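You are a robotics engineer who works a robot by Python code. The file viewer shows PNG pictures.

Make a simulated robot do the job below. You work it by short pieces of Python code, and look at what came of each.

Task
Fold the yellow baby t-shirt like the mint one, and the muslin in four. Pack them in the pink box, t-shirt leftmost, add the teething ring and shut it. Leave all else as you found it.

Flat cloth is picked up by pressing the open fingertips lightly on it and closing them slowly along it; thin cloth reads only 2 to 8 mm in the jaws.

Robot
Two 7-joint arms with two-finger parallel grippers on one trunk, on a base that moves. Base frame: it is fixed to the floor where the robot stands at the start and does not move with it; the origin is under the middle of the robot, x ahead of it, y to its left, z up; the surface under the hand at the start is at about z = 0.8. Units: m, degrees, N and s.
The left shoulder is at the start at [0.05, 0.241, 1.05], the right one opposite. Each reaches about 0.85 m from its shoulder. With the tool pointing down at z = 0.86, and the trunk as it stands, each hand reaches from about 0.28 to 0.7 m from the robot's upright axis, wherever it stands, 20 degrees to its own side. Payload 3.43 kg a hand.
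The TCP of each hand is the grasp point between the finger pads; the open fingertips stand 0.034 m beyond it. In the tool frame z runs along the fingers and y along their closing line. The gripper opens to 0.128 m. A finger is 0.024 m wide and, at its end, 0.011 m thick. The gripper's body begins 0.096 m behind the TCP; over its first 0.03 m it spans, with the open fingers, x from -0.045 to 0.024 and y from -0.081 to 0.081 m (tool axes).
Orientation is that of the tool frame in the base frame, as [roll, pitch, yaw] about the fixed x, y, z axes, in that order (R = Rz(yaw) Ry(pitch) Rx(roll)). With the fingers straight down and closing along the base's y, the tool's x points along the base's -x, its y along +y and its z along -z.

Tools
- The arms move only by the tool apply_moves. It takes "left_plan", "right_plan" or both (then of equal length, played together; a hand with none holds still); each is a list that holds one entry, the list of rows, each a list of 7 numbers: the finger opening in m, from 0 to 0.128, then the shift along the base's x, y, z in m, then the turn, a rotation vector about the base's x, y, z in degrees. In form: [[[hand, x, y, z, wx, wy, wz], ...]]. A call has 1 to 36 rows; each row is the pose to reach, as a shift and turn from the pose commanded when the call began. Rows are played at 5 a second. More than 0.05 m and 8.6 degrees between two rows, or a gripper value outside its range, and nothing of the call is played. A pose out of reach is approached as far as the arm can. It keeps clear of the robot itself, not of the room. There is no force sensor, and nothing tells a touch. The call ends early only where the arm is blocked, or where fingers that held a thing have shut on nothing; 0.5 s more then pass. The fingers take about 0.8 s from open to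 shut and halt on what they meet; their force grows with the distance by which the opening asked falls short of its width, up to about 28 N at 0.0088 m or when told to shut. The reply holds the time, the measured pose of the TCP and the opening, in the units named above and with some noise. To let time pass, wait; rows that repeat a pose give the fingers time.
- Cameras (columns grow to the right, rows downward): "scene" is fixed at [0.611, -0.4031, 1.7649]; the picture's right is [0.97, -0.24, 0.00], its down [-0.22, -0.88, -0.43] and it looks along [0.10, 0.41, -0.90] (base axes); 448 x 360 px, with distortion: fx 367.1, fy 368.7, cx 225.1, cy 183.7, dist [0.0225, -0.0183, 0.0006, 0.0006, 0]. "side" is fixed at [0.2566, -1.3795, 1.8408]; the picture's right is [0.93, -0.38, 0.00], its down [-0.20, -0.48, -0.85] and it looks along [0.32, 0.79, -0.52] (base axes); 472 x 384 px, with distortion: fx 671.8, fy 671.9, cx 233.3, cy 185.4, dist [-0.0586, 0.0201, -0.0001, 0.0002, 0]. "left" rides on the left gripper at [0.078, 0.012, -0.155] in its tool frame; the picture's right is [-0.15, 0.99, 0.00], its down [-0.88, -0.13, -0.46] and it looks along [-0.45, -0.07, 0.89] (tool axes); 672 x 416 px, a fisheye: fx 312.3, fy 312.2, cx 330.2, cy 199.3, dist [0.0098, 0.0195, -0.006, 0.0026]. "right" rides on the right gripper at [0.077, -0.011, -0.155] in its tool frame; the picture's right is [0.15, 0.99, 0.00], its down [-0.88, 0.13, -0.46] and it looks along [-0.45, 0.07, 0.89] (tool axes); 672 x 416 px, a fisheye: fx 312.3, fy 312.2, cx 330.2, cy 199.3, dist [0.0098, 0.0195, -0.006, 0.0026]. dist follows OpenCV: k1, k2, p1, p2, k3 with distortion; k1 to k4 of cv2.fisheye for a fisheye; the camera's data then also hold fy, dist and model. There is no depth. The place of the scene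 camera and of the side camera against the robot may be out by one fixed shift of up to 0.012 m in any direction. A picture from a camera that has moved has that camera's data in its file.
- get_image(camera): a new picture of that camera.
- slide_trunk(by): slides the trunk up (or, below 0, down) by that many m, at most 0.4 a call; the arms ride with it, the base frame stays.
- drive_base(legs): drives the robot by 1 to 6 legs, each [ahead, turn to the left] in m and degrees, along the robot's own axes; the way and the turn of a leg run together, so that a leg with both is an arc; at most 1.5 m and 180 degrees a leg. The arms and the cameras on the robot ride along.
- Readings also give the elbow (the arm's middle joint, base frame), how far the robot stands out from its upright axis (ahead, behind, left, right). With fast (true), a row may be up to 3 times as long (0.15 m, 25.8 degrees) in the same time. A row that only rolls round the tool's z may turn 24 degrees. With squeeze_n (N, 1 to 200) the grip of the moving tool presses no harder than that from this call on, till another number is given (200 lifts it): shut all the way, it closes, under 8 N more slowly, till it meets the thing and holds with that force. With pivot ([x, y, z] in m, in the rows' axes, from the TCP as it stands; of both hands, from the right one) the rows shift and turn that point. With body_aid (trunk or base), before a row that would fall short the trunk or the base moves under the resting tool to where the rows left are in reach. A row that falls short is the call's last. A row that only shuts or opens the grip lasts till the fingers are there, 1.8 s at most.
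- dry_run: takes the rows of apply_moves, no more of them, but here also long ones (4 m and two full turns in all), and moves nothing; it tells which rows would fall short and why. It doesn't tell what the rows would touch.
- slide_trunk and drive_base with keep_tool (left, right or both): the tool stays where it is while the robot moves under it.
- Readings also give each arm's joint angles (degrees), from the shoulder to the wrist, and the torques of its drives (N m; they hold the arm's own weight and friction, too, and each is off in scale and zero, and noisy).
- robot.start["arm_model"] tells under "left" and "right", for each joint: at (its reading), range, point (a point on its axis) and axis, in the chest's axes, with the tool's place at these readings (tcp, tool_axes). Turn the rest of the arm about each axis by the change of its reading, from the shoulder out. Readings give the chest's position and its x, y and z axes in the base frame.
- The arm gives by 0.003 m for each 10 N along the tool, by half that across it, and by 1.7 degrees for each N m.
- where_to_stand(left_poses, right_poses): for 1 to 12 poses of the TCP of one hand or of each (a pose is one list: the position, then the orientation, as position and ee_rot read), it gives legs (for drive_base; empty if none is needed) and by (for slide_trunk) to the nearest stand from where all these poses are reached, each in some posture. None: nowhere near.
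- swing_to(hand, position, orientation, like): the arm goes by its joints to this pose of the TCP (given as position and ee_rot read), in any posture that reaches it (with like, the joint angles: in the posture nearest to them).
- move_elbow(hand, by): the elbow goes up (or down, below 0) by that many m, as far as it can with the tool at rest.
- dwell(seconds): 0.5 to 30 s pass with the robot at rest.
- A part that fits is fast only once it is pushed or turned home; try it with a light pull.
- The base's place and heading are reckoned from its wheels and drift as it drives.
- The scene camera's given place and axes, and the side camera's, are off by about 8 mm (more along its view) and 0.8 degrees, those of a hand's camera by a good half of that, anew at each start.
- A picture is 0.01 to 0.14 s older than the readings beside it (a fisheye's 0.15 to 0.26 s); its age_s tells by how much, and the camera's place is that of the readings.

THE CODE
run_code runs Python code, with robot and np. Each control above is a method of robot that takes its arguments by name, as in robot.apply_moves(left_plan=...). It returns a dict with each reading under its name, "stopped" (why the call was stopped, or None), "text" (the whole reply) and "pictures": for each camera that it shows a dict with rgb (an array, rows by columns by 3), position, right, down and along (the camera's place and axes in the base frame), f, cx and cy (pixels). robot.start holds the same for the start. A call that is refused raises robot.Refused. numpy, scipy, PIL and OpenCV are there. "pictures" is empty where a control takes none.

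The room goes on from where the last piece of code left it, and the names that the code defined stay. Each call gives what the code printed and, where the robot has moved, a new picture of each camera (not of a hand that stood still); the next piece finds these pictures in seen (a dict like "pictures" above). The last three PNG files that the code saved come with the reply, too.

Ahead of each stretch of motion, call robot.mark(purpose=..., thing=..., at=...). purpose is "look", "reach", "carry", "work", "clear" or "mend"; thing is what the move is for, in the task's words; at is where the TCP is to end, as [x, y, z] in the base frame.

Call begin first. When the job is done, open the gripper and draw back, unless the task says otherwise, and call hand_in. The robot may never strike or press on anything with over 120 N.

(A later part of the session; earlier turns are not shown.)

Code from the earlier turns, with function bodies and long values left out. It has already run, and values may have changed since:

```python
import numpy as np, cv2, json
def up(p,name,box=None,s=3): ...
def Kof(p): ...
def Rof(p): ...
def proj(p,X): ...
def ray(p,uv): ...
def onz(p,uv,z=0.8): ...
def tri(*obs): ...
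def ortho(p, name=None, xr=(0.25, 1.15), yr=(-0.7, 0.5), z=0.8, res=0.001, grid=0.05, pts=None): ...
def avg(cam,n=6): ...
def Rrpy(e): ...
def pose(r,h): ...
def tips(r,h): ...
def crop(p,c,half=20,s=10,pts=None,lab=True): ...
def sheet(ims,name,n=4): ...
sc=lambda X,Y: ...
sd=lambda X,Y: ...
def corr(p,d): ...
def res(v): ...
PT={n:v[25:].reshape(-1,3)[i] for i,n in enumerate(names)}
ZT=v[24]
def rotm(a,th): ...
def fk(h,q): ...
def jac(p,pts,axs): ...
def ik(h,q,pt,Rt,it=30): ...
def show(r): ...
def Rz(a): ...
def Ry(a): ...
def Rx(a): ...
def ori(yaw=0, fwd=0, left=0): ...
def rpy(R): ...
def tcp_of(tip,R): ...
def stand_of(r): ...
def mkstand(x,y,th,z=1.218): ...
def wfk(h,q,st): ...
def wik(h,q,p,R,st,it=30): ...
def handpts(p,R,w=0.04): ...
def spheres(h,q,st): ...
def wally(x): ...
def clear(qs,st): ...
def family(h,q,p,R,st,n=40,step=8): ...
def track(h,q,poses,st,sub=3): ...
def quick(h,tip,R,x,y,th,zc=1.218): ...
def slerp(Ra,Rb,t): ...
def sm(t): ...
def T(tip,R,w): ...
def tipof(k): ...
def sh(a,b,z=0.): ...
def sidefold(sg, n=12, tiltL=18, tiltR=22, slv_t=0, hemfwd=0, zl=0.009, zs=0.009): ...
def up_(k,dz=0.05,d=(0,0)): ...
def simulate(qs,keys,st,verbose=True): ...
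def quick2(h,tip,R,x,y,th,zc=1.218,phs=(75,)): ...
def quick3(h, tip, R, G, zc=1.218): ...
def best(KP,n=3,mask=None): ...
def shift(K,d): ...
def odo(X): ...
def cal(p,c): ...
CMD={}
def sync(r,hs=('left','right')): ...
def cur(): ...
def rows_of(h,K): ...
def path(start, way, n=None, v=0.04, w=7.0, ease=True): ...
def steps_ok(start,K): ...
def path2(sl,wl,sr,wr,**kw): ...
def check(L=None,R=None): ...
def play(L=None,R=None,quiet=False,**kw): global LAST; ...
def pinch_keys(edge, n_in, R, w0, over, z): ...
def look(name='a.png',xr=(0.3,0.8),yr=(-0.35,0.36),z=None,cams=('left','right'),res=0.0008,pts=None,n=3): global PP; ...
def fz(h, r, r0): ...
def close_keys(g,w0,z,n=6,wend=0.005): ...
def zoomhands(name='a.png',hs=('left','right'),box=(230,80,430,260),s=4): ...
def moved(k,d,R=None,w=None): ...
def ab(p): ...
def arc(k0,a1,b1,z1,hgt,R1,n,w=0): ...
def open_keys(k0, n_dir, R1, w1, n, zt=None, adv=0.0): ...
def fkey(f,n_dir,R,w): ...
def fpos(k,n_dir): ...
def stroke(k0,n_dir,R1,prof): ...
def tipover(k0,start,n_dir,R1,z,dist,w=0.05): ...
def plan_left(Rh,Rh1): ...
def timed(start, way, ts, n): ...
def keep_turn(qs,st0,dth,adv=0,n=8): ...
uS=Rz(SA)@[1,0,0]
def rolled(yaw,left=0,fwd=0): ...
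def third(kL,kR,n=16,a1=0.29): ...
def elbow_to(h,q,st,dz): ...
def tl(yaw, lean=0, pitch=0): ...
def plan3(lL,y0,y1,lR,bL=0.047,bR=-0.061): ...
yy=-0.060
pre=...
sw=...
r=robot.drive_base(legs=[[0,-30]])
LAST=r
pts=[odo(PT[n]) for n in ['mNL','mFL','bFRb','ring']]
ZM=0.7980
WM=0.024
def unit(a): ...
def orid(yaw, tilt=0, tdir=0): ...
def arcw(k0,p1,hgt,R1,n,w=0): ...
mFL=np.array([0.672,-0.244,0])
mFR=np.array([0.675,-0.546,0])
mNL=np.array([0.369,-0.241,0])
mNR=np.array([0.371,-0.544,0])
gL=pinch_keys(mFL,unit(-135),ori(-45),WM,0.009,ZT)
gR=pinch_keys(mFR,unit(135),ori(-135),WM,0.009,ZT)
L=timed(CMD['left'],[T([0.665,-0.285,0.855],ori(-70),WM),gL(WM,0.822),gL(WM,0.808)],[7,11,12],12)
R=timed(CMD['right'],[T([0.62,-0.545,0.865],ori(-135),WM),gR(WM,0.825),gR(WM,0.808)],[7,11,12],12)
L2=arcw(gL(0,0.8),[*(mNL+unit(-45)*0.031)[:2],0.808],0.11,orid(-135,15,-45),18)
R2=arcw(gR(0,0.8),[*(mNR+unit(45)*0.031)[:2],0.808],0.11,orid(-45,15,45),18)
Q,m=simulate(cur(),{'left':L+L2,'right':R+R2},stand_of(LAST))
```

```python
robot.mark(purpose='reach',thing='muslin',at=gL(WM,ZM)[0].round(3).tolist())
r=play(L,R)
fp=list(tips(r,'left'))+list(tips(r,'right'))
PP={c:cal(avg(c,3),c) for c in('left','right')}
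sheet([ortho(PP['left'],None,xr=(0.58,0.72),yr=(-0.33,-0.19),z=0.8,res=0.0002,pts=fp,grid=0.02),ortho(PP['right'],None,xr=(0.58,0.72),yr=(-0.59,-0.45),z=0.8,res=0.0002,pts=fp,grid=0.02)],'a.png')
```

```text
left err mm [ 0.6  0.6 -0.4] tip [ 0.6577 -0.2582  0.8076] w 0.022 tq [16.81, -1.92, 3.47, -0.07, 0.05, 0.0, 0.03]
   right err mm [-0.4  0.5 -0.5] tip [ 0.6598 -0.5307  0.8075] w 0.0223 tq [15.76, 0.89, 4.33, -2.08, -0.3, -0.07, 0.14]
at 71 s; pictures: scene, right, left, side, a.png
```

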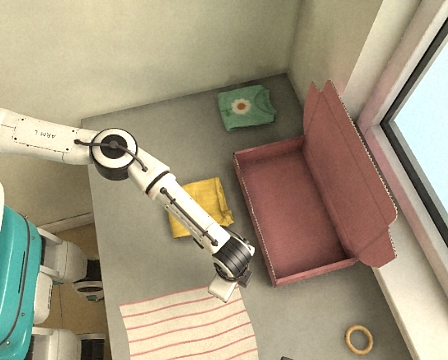

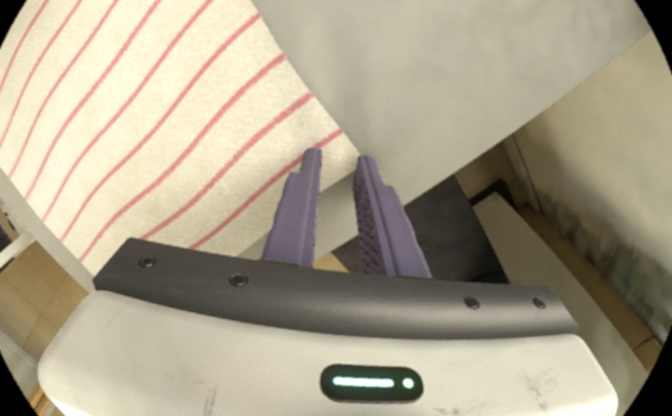

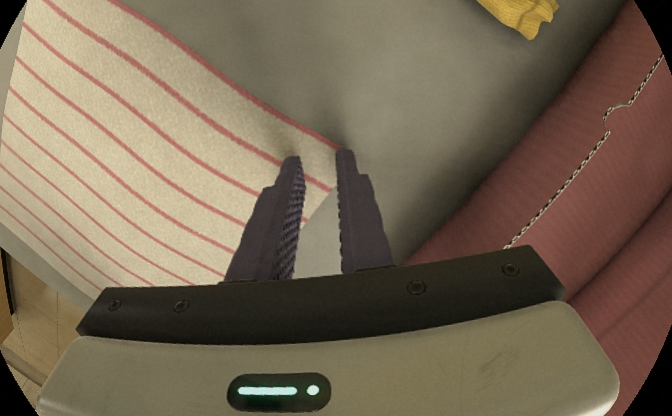

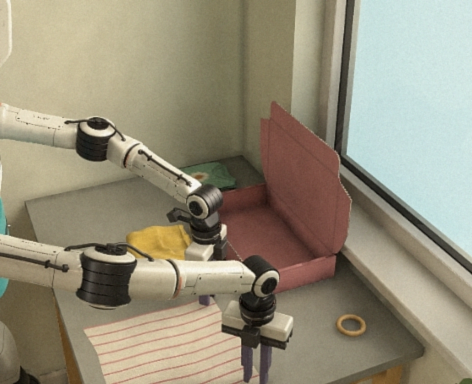

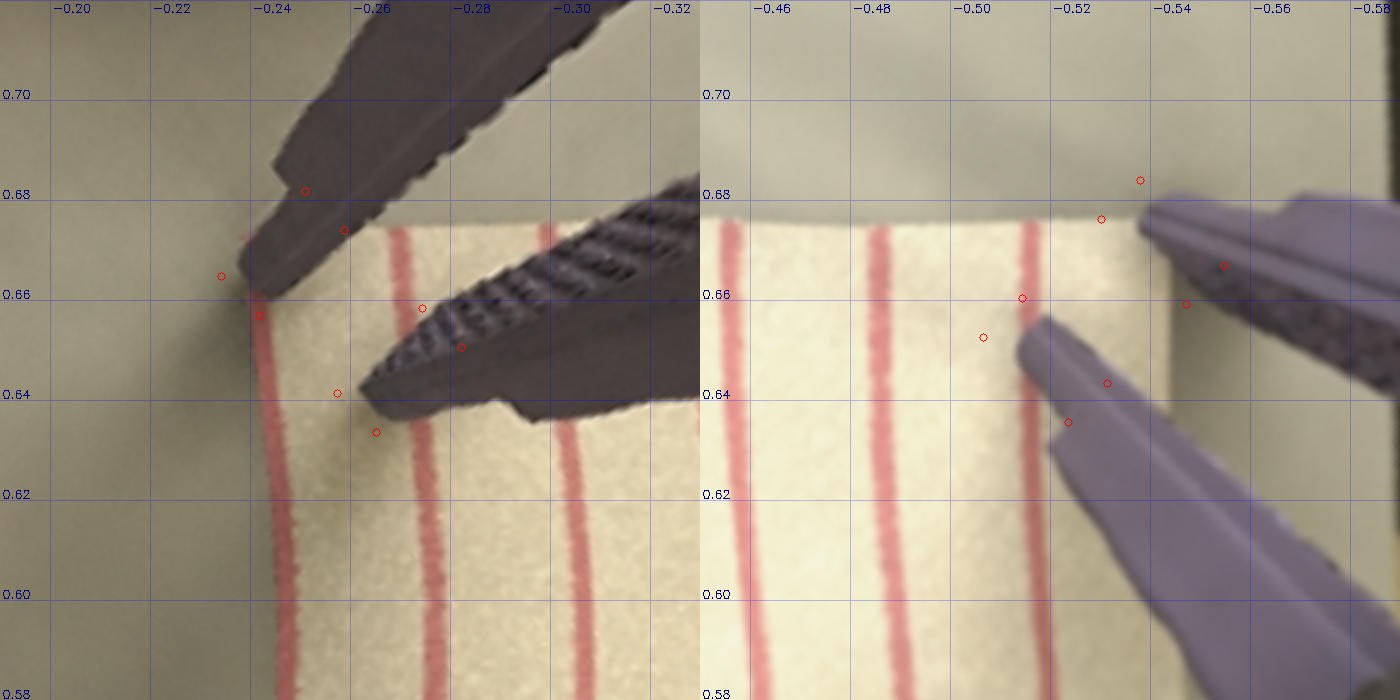

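```python
mFL=np.array([0.674,-0.239,0]); mFR=np.array([0.677,-0.543,0]); mNL=np.array([0.370,-0.238,0]); mNR=np.array([0.373,-0.542,0]); WM=0.026
gL=pinch_keys(mFL,unit(-135),ori(-45),WM,0.009,ZT); gR=pinch_keys(mFR,unit(135),ori(-135),WM,0.009,ZT)
r=play([gL(WM,0.805),gL(WM,0.801),gL(WM,ZM),gL(WM,ZM)]+close_keys(gL,WM,ZM,5,0.004),[gR(WM,0.805),gR(WM,0.801),gR(WM,ZM),gR(WM,ZM)]+close_keys(gR,WM,ZM,5,0.004)); zoomhands()
```

```text
left err mm [1.3 0.2 2.9] tip [ 0.6522 -0.262   0.8009] w 0.0022 tq [13.13, -2.72, 2.49, 0.37, 0.4, -0.13, 0.05]
   right err mm [ 0.8 -0.1  2.8] tip [ 0.6548 -0.5197  0.8008] w 0.0022 tq [12.16, 0.62, 3.46, -1.95, -0.04, 0.35, 0.11]
at 74 s; pictures: scene, right, left, side, a.png
```

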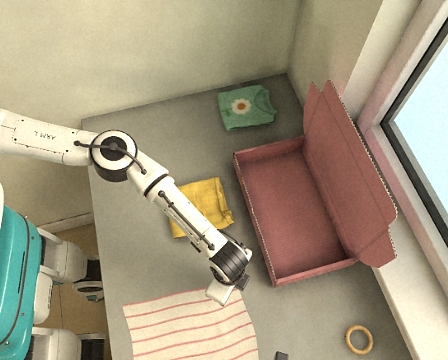

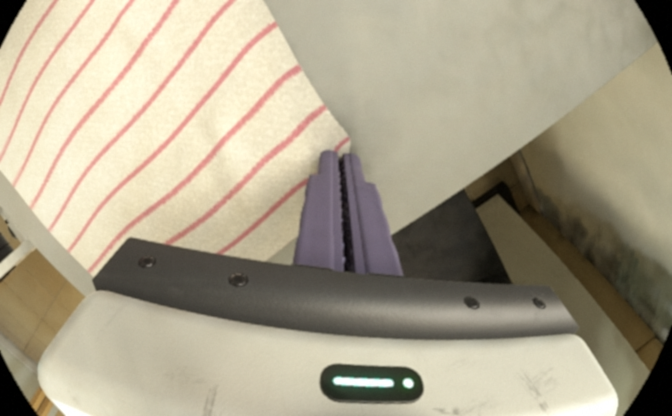

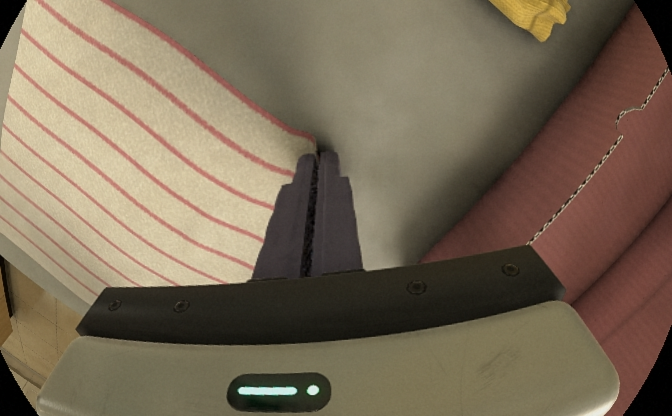

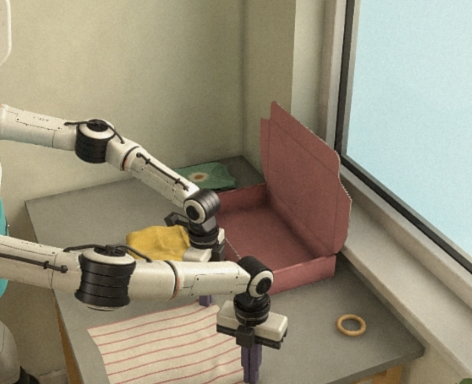

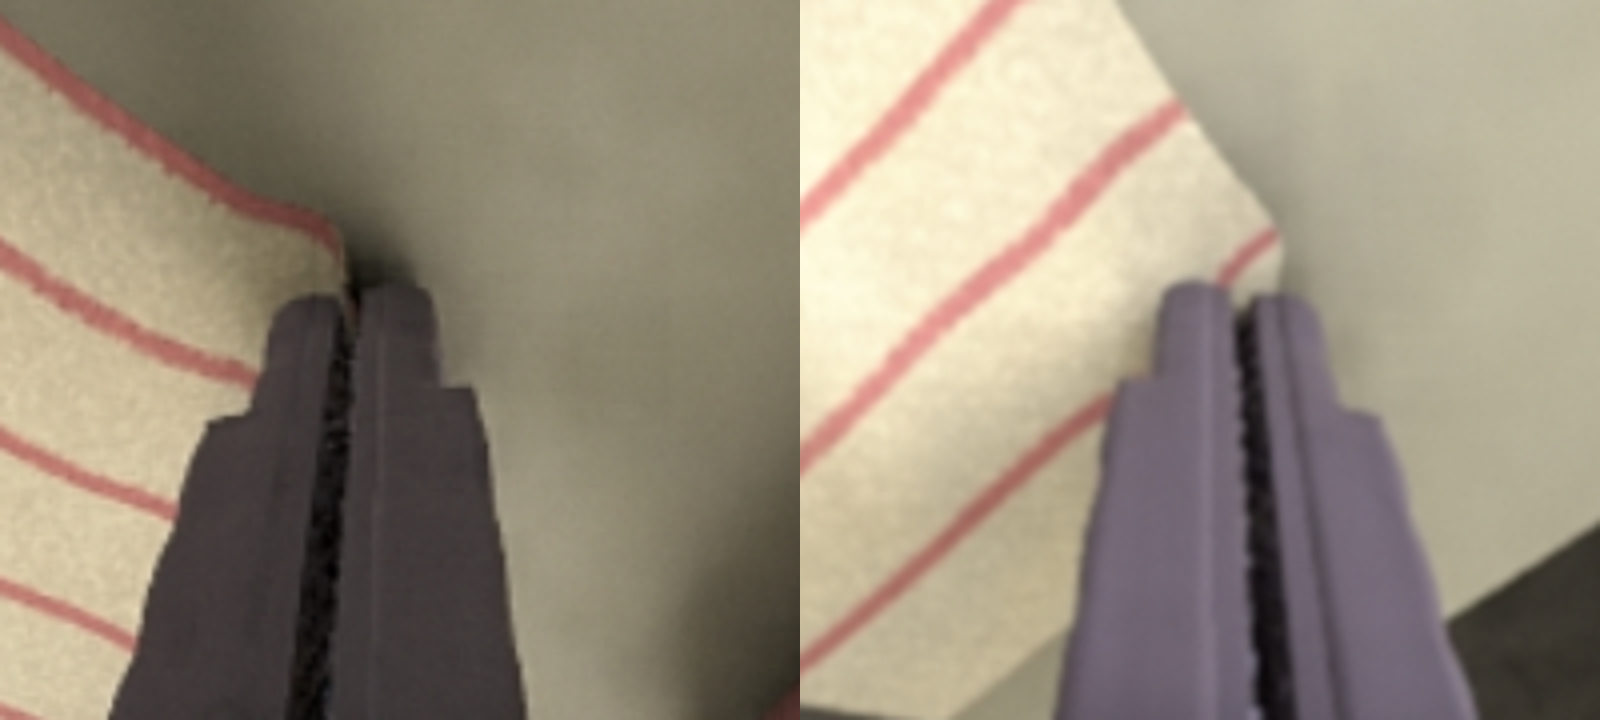

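```python
mNL=np.array([0.379,-0.238,0]); mNR=np.array([0.381,-0.542,0])
kL,kR=CMD['left'],CMD['right']
L2=arcw(kL,[*(mNL+unit(-45)*0.033)[:2],0.810],0.108,orid(-135,15,-45),18); R2=arcw(kR,[*(mNR+unit(45)*0.033)[:2],0.810],0.108,orid(-45,15,45),18)
check(L2,R2)
robot.mark(purpose='work',thing='muslin',at=L2[-1][0].round(3).tolist())
r=play(L2[:13],R2[:13])
look(xr=(0.3,0.7),yr=(-0.62,-0.17),res=0.0007,cams=('left','right','scene','side'),z=0.8,pts=[mNL,mNR])
```

```text
{'wall_l': (0.225, 9), 'tab_l': (0.117, 17), 'body_l': (0.073, 17), 'lim_l': (0.017, 0), 'wall_r': (0.73, 0), 'tab_r': (0.117, 17), 'body_r': (0.202, 16), 'lim_r': (0.017, 15), 'arms': (0.114, 0)}
   rows {'left': 18, 'right': 18} {'left': [84.0, 2.0, -115.0, 115.0, 57.0, -68.0, -3.0], 'right': [96.0, 83.0, -128.0, 124.0, -106.0, 48.0, -101.0]}
   left err mm [0.  0.1 0.3] tip [ 0.4468 -0.2616  0.8862] w 0.0022 tq [11.94, -0.91, 5.09, -0.13, -0.11, 0.04, 0.04]
   right err mm [ 0.5 -0.1 -0.2] tip [ 0.4493 -0.519   0.8856] w 0.002 tq [7.41, -1.8, 6.25, -0.2, -0.1, -0.1, 0.15]
at 77 s; pictures: scene, right, left, side, a.png
```

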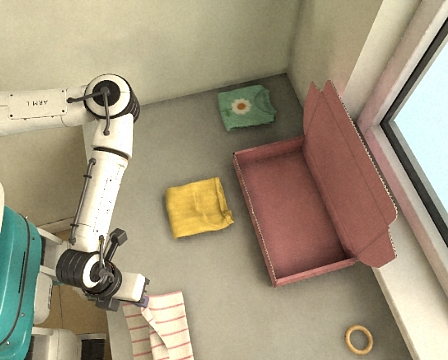

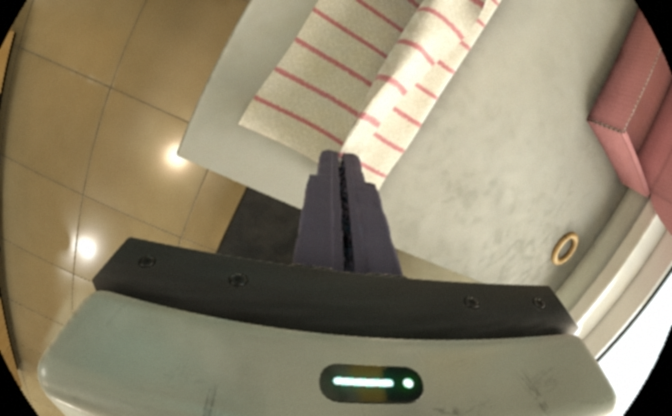

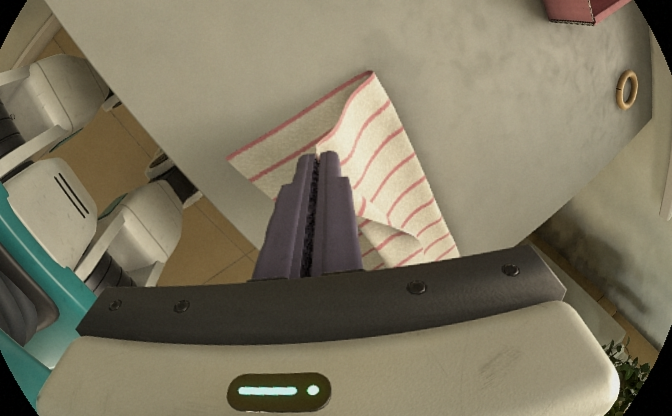

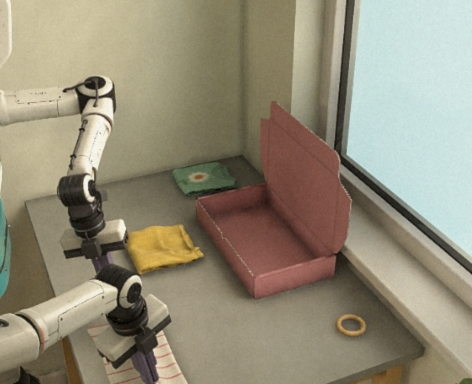

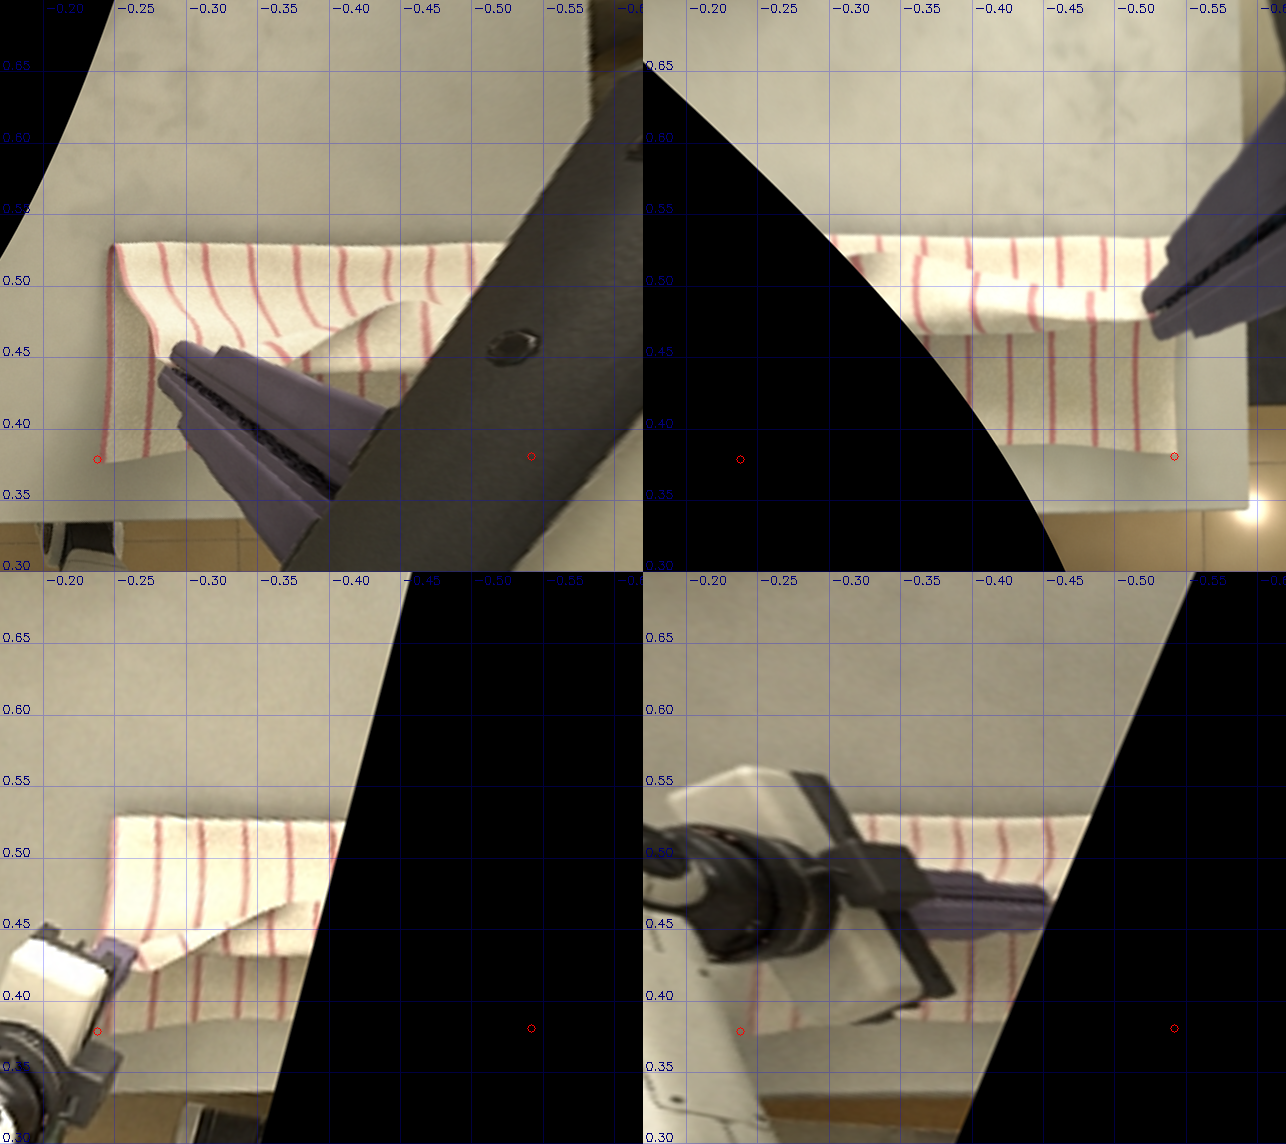

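```python
sheet([crop(PP['left'],(370,190),100,4),crop(PP['right'],(400,100),100,4)],'a.png')
sheet([crop(cal(avg('scene',8),'scene'),(160,320),45,9),crop(cal(avg('side',8),'side'),(140,340),50,8)],'b.png')
```

```text
at 77 s; pictures: a.png, b.png
```

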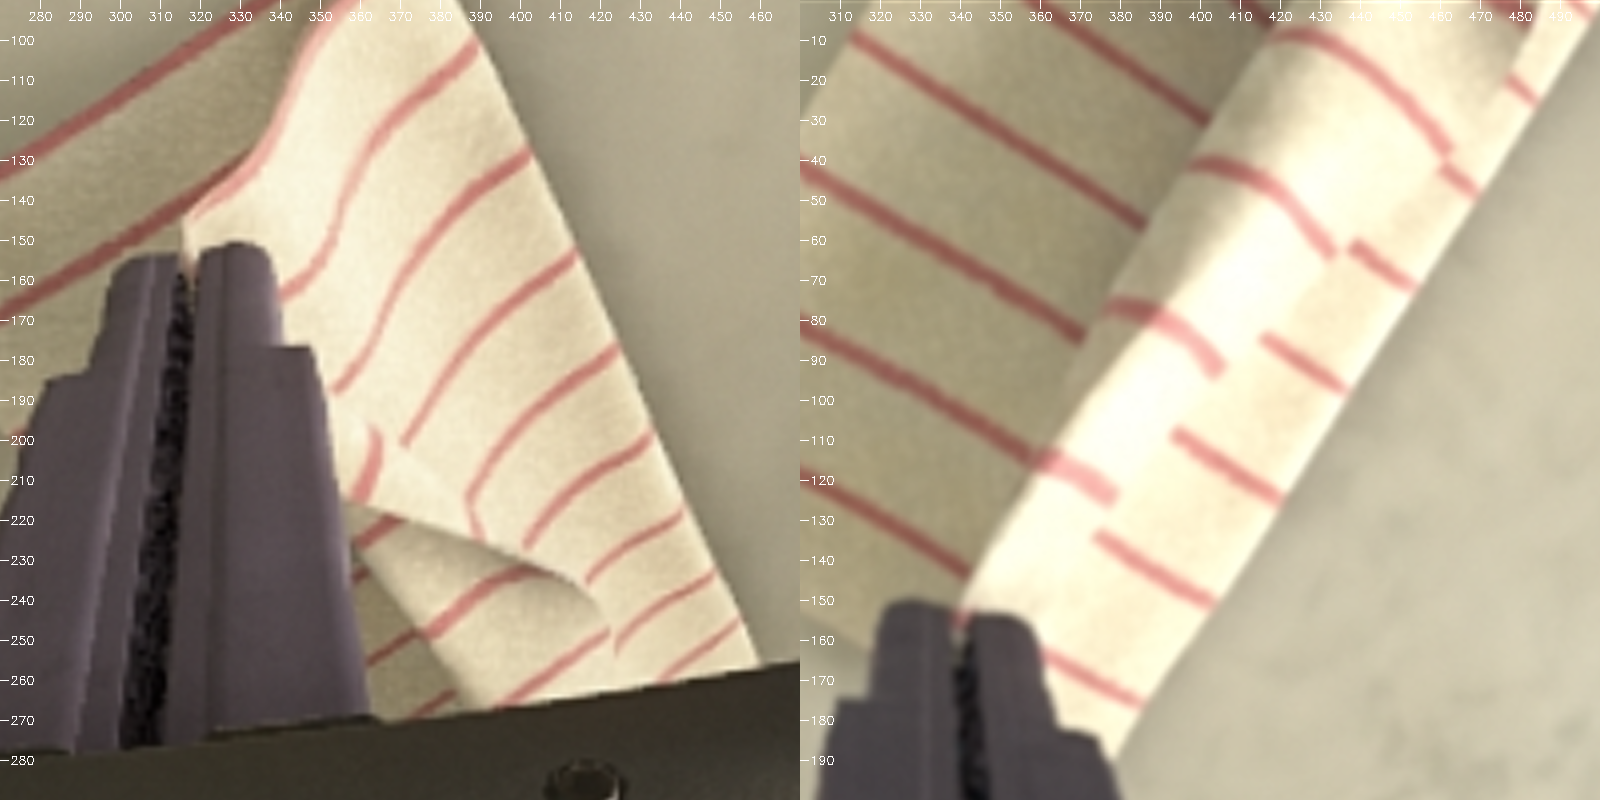

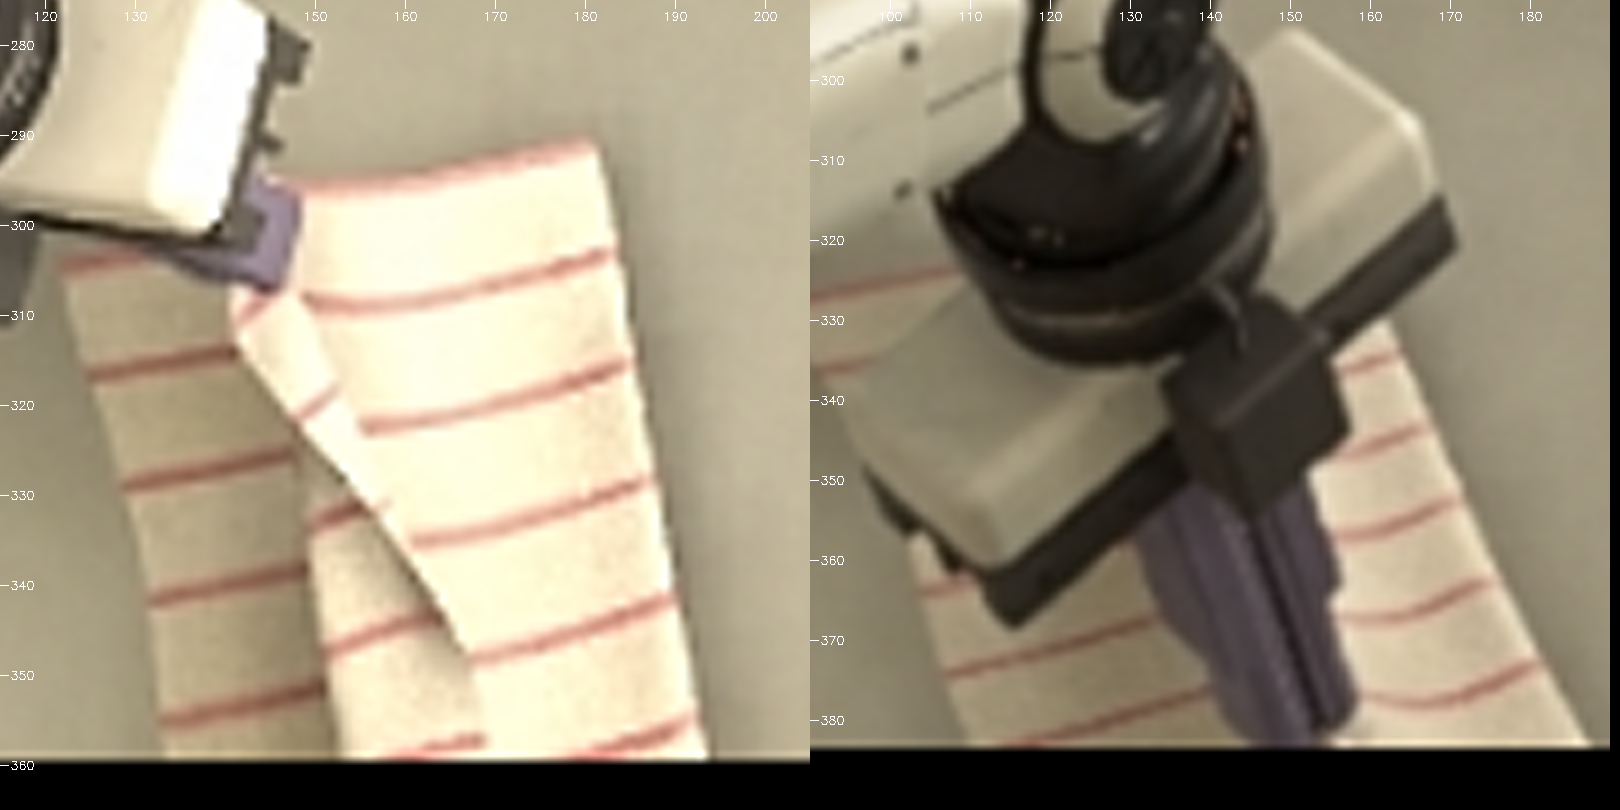

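```python
mNL=np.array([0.377,-0.241,0]); mNR=np.array([0.383,-0.543,0])
L2=arcw(kL,[*(mNL+unit(-45)*0.033)[:2],0.811],0.108,orid(-135,15,-45),18); R2=arcw(kR,[*(mNR+unit(45)*0.033)[:2],0.811],0.108,orid(-45,15,45),18)
def release(k0,nd,Rv,zt,prof,w=0.016):
    K=open_keys(k0,nd,Rv,w,3,zt,0.003); f=fpos(K[-1],nd)
    return K+[fkey([*(f+nd*d)[:2],z],nd,Rv,w) for d,z in prof]
prof=[(0.009,0.8065),(0.02,0.806),(0.031,0.806),(0.04,0.809),(0.043,0.835)]
L=L2[13:]+release(L2[-1],unit(135),orid(-135,0,-45),0.8075,prof); R=R2[13:]+release(R2[-1],unit(-135),orid(-45,0,45),0.8075,prof)
check(L,R); r=play(L,R)
look(xr=(0.3,0.6),yr=(-0.6,-0.19),res=0.0006,cams=('left','right','scene','side'),z=0.803,pts=[mNL,mNR])
up(avg('side',6),'c.png',box=(70,280,220,384),s=8)
```

```text
{'wall_l': (0.229, 0), 'tab_l': (0.118, 4), 'body_l': (0.06, 12), 'lim_l': (0.021, 7), 'wall_r': (0.754, 7), 'tab_r': (0.118, 4), 'body_r': (0.198, 7), 'lim_r': (0.018, 2), 'arms': (0.12, 7)}
   rows {'left': 13, 'right': 13} {'left': [88.0, 1.0, -111.0, 114.0, 79.0, -72.0, -11.0], 'right': [102.0, 82.0, -127.0, 126.0, -104.0, 69.0, -98.0]}
   left err mm [-0.2  0.8 -0.5] tip [ 0.3638 -0.2272  0.8345] w 0.016 tq [10.26, -1.21, 4.77, 0.06, 0.16, -0.07, -0.03]
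   right err mm [-0.2 -0.1 -0.1] tip [ 0.3697 -0.5562  0.8349] w 0.016 tq [6.04, -1.17, 5.64, -0.17, -0.06, 0.21, 0.09]
at 80 s; pictures: scene, right, left, side, a.png, c.png
```

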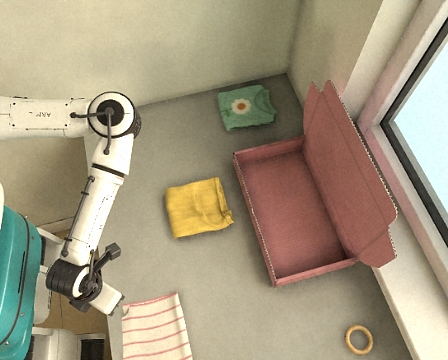

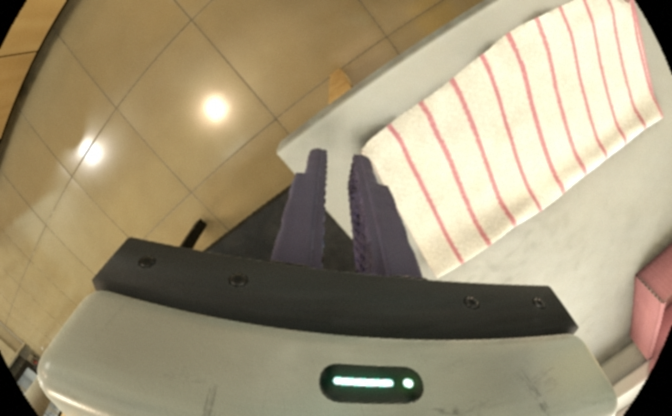

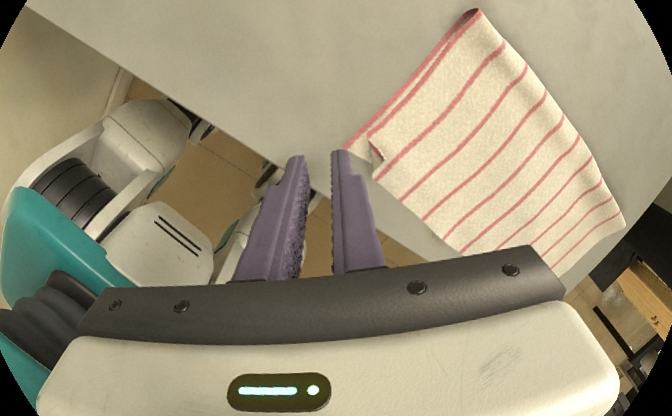

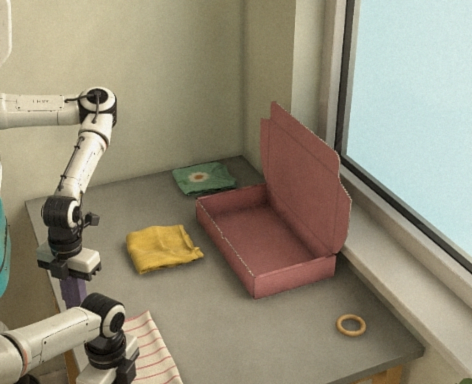

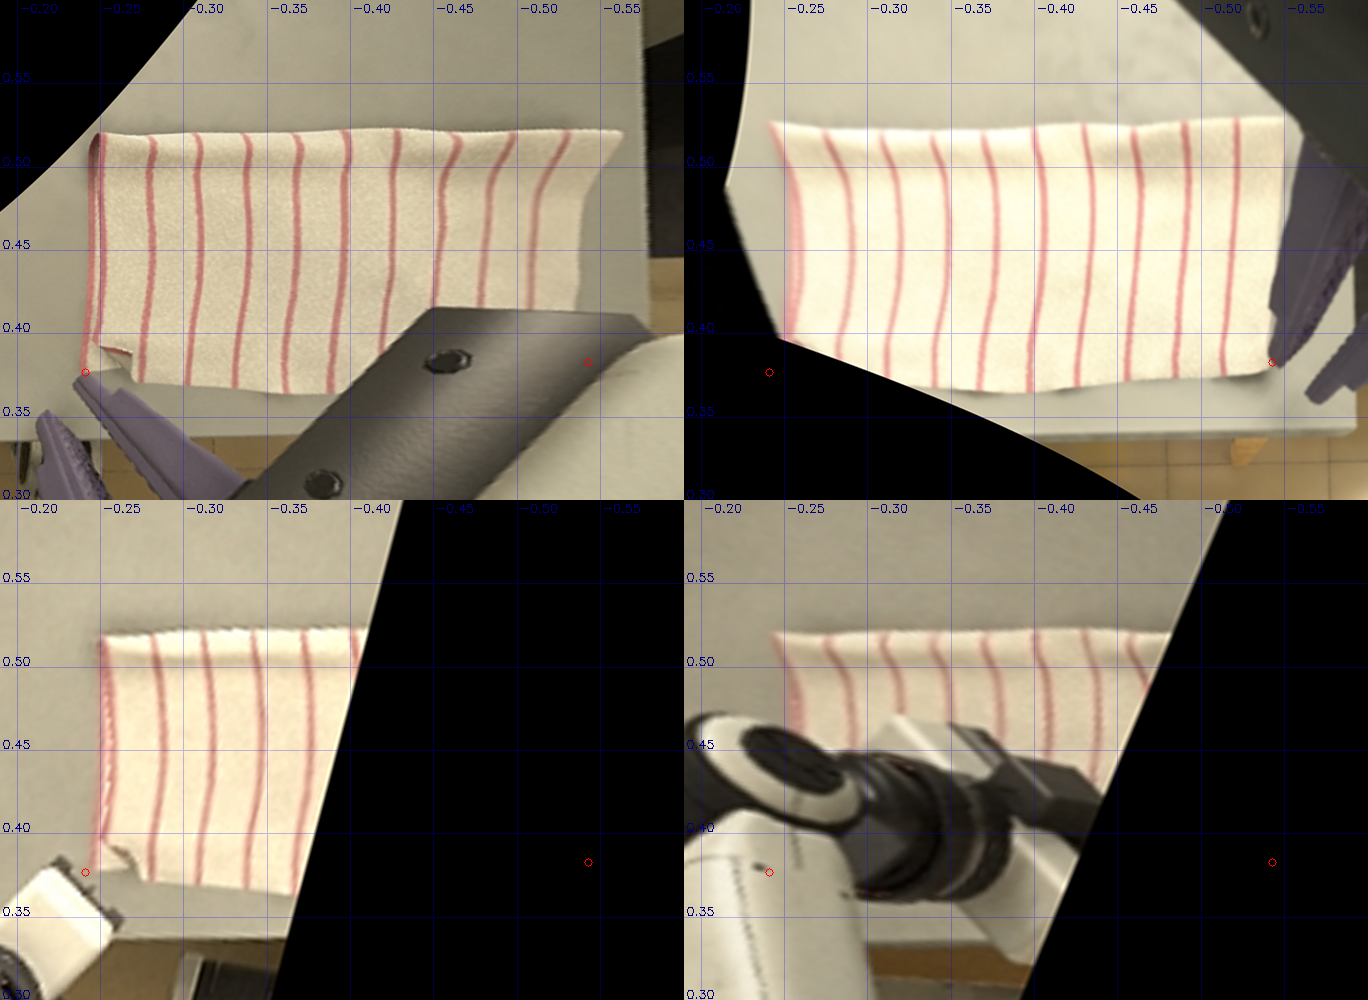

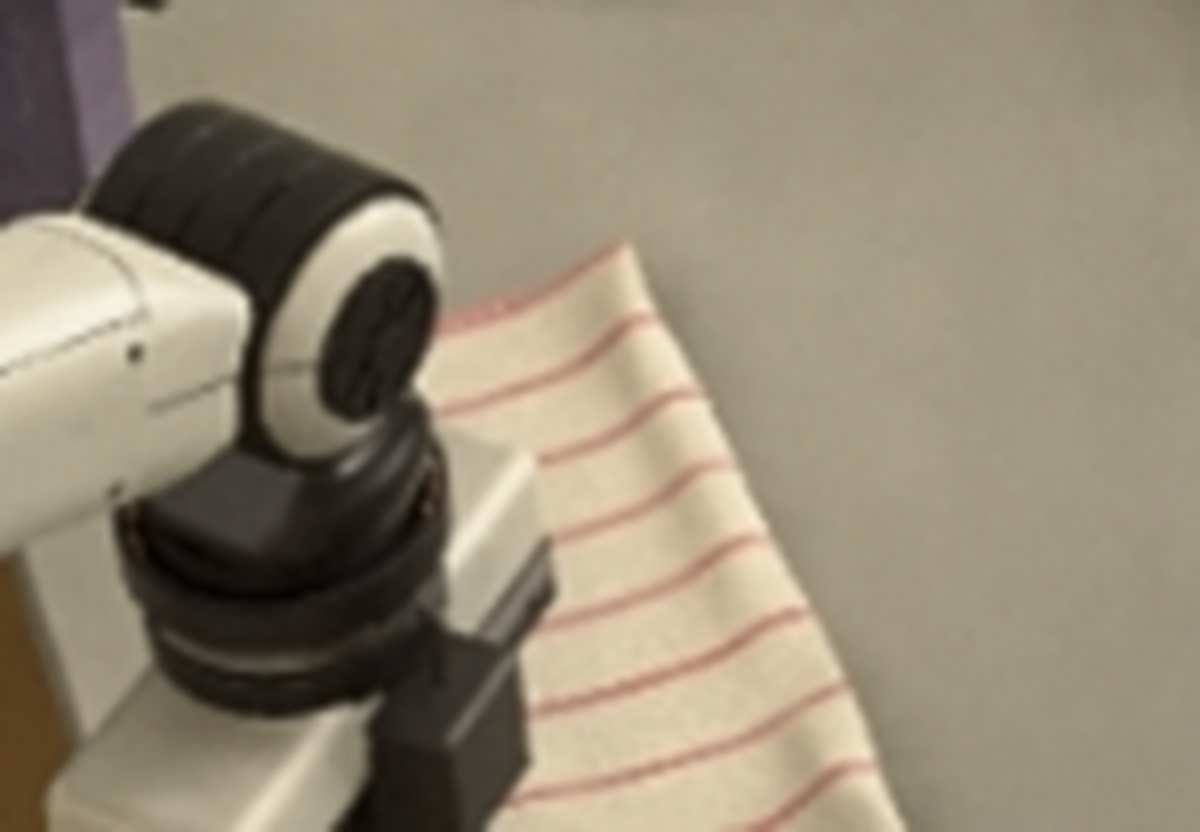

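```python
def ride(qs,st0,dth,adv=0):
    th0=np.degrees(np.arctan2(st0[1][1,0],st0[1][0,0])); st=(st0[0]+Rz(th0+dth/2)@[adv,0,0],Rz(th0+dth))
    return st,{h:(*wfk(h,qs[h],st)[:2],CMD[h][2]) for h in qs}
W2=0.028
def plan_m2(cFR,cNR,cFL,cNL,k0):
    gL=pinch_keys(np.array(cFR)+[-0.018,0,0],unit(90),tl(180,2),W2,0.008,ZT); gR=pinch_keys(np.array(cNR)+[0.011,0,0],unit(75),tl(-15,10),W2,0.009,ZT)
    L=timed(k0['left'],[T([0.46,-0.41,0.86],tl(-172,0),W2),T([0.505,-0.515,0.845],tl(180,2),W2),gL(W2,0.824)],[6,10,12],12)
    R=timed(k0['right'],[T([0.30,-0.58,0.85],tl(-35,6),W2),gR(W2,0.83),gR(W2,0.814)],[6,10,12],12)
    eL=tipof(gL(0)); eR=tipof(gR(0))
    L2=arcw(gL(0,0.803),[cFL[0]-(cFR[0]-eL[0]),cFL[1]-(eL[1]-cFR[1])-0.003,0.82],0.108,Rx(-12)@tl(180,2),16); R2=arcw(gR(0,0.804),[cNL[0]+(eR[0]-cNR[0]),cNL[1]-(eR[1]-cNR[1])-0.003,0.816],0.108,Rx(-12)@tl(12,10),16)
    return gL,gR,L,R,L2,R2
for dth in(-29,-32,-35):
    st,k0=ride(cur(),stand_of(LAST),dth)
    gL,gR,L,R,L2,R2=plan_m2([0.524,-0.547,0],[0.379,-0.544,0],[0.521,-0.245,0],[0.374,-0.241,0],k0)
    print(dth,steps_ok(k0['left'],L),steps_ok(k0['right'],R),tipof(k0['left']),tipof(k0['right']))
    Q,m=simulate(cur(),{'left':L+L2,'right':R+R2},st); print(np.c_[Q['left'],Q['right']][[11,19,27]].round(0).astype(int))
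```

```text
-29 True True [ 0.29617756 -0.33938951  0.8345162 ] [ 0.14174062 -0.62961877  0.83489899]
   {'wall_l': (0.272, 27), 'tab_l': (0.132, 27), 'body_l': (0.091, 0), 'lim_l': (0.012, 11), 'wall_r': (0.524, 27), 'tab_r': (0.125, 27), 'body_r': (0.054, 27), 'lim_r': (0.012, 27), 'arms': (0.047, 8)}
[[  81  -11 -105   39   97  -75  -92   89   33 -115  107 -108   60 -123]
 [  95   23 -104   97   93  -71  -70   99   16 -107  117 -101   74 -113]
 [  87   46 -114  119   71  -57  -64   89  -11 -116  107 -111   74 -107]]
-32 True True [ 0.28613047 -0.34869357  0.8345162 ] [ 0.11671574 -0.63044248  0.83489899]
   {'wall_l': (0.277, 27), 'tab_l': (0.132, 27), 'body_l': (0.09, 0), 'lim_l': (0.018, 11), 'wall_r': (0.524, 27), 'tab_r': (0.125, 27), 'body_r': (0.053, 27), 'lim_r': (0.01, 27), 'arms': (0.046, 8)}
[[  82   -5 -105   47   97  -74  -88   88   29 -114  104 -107   60 -125]
 [  95   28 -105  100   92  -71  -68   98   13 -107  115 -100   74 -116]
 [  87   50 -115  122   69  -57  -62   89  -13 -116  105 -110   74 -110]]
-35 True True [ 0.2756102  -0.35745907  0.8345162 ] [ 0.09168206 -0.62995537  0.83489899]
   {'wall_l': (0.281, 27), 'tab_l': (0.132, 27), 'body_l': (0.09, 0), 'lim_l': (0.019, 26), 'wall_r': (0.524, 27), 'tab_r': (0.125, 27), 'body_r': (0.051, 27), 'lim_r': (0.007, 27), 'arms': (0.046, 8)}
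[[  83    1 -106   53   96  -73  -84   88   25 -113  101 -105   60 -128]
 [  96   32 -106  103   92  -70  -66   98    9 -107  112 -100   74 -118]
 [  88   54 -116  124   67  -56  -60   89  -16 -116  103 -109   73 -112]]
at 80 s; pictures: none, as the robot has not moved
```

```python
qs,st=keep_turn(cur(),stand_of(LAST),-30,0,15); print(qs['left'].round(0),qs['right'].round(0),{k:round(float(v),3) for k,v in clear(qs,st).items()})
robot.mark(purpose='reach',thing='muslin',at=[0.506,-0.525,0.836])
r=robot.drive_base(legs=[[0,-30]],keep_tool='both'); LAST=r; show(r); sync(r)
look(xr=(0.3,0.6),yr=(-0.6,-0.19),res=0.0006,cams=('left','right','scene','side'),z=0.803,pts=[mNL,mNR])
```

```text
[  89.   27. -117.  136.   68.  -72.   17.] [  91.   34. -112.   99.  -93.   68. -109.] {'wall_l': 0.312, 'tab_l': 0.16, 'body_l': 0.033, 'lim_l': 0.008, 'wall_r': 0.722, 'tab_r': 0.161, 'body_r': 0.226, 'lim_r': 0.035, 'arms': 0.181}
t 85.1 stopped None base [0.1141, -0.153, -40.1] chest [0.1134, -0.1522, 1.2195] out [0.5, 0.28, 0.43, 0.47]
  left [0.3622, -0.2331, 0.8692] [-180.0, 0.0, 43.7] w 0.016 q [89.1, 27.0, -117.3, 136.0, 68.8, -71.8, 16.3] elb [0.605, -0.086, 1.206] tq [9.74, -0.87, 4.01, 0.87, 0.13, -0.05, -0.03]
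  right [0.3622, -0.5609, 0.869] [180.0, -0.3, 133.8] w 0.016 q [90.7, 33.7, -112.0, 98.3, -92.4, 68.7, -108.8] elb [0.102, -0.661, 1.215] tq [12.0, -0.25, 6.58, -1.02, -0.15, 0.14, 0.14]
at 85 s; pictures: scene, right, left, side, a.png
```

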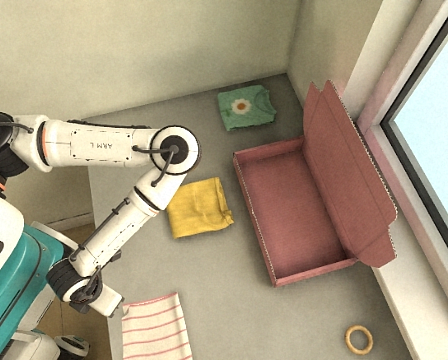

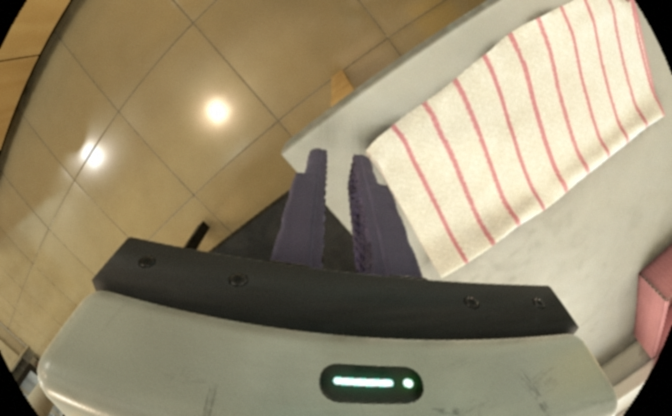

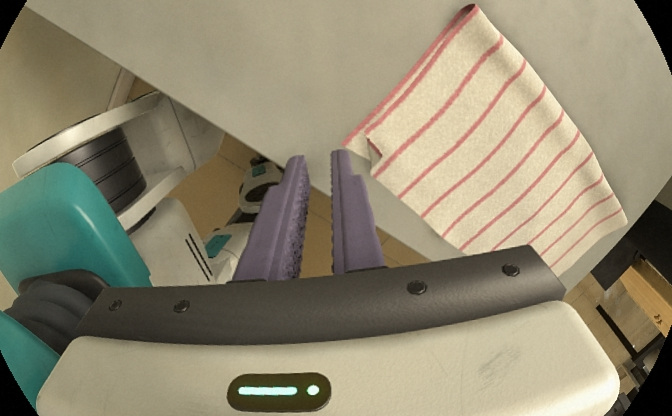

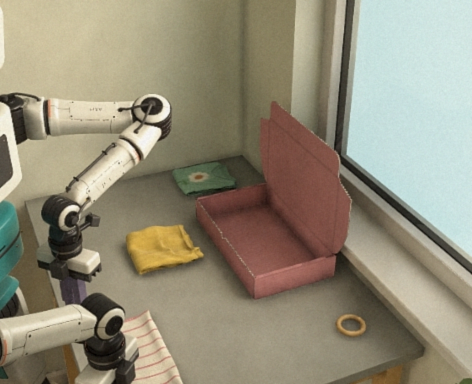

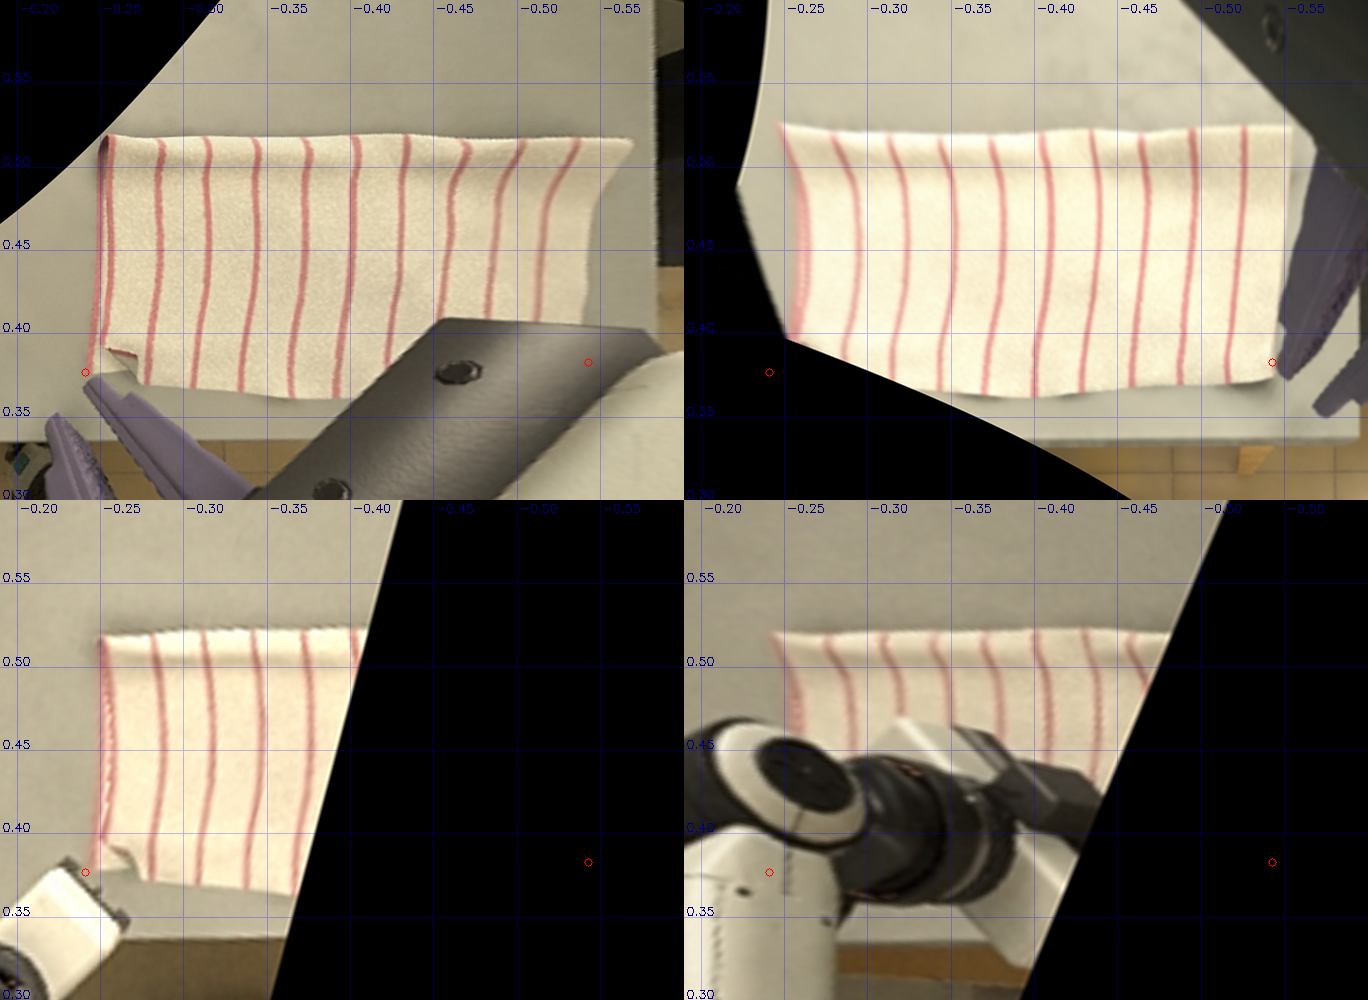

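```python
cFR,cNR,cFL,cNL=[0.522,-0.552,0],[0.375,-0.544,0],[0.519,-0.253,0],[0.374,-0.245,0]
gL,gR,L,R,L2,R2=plan_m2(cFR,cNR,cFL,cNL,CMD)
L=timed(CMD['left'],[T([0.465,-0.38,0.855],tl(-165,0),W2),T([0.505,-0.51,0.845],tl(180,2),W2),gL(W2,0.822)],[6,10,12],12)
R=timed(CMD['right'],[gR(W2,0.83),gR(W2,0.814)],[9,12],12)
Q,m=check(L,R)
r=play(L,R)
fp=list(tips(r,'left'))+list(tips(r,'right'))
look(xr=(0.34,0.56),yr=(-0.6,-0.42),res=0.0003,z=0.803,pts=fp)
```

```text
{'wall_l': (0.317, 0), 'tab_l': (0.148, 11), 'body_l': (0.064, 0), 'lim_l': (0.012, 0), 'wall_r': (0.719, 5), 'tab_r': (0.136, 11), 'body_r': (0.207, 7), 'lim_r': (0.032, 11), 'arms': (0.025, 5)}
   rows {'left': 12, 'right': 12} {'left': [82.0, -8.0, -106.0, 42.0, 98.0, -74.0, -90.0], 'right': [89.0, 31.0, -115.0, 105.0, -107.0, 60.0, -124.0]}
   left err mm [-0.2  0.5 -0.3] tip [ 0.5038 -0.5296  0.8217] w 0.0292 tq [16.45, -1.23, 3.4, -0.65, 0.02, 0.1, 0.03]
   right err mm [ 0.3 -0.1  0.3] tip [ 0.3923 -0.5219  0.8143] w 0.0281 tq [11.93, -0.21, 6.69, -0.26, -0.25, -0.02, 0.11]
at 88 s; pictures: scene, right, left, side, a.png
```

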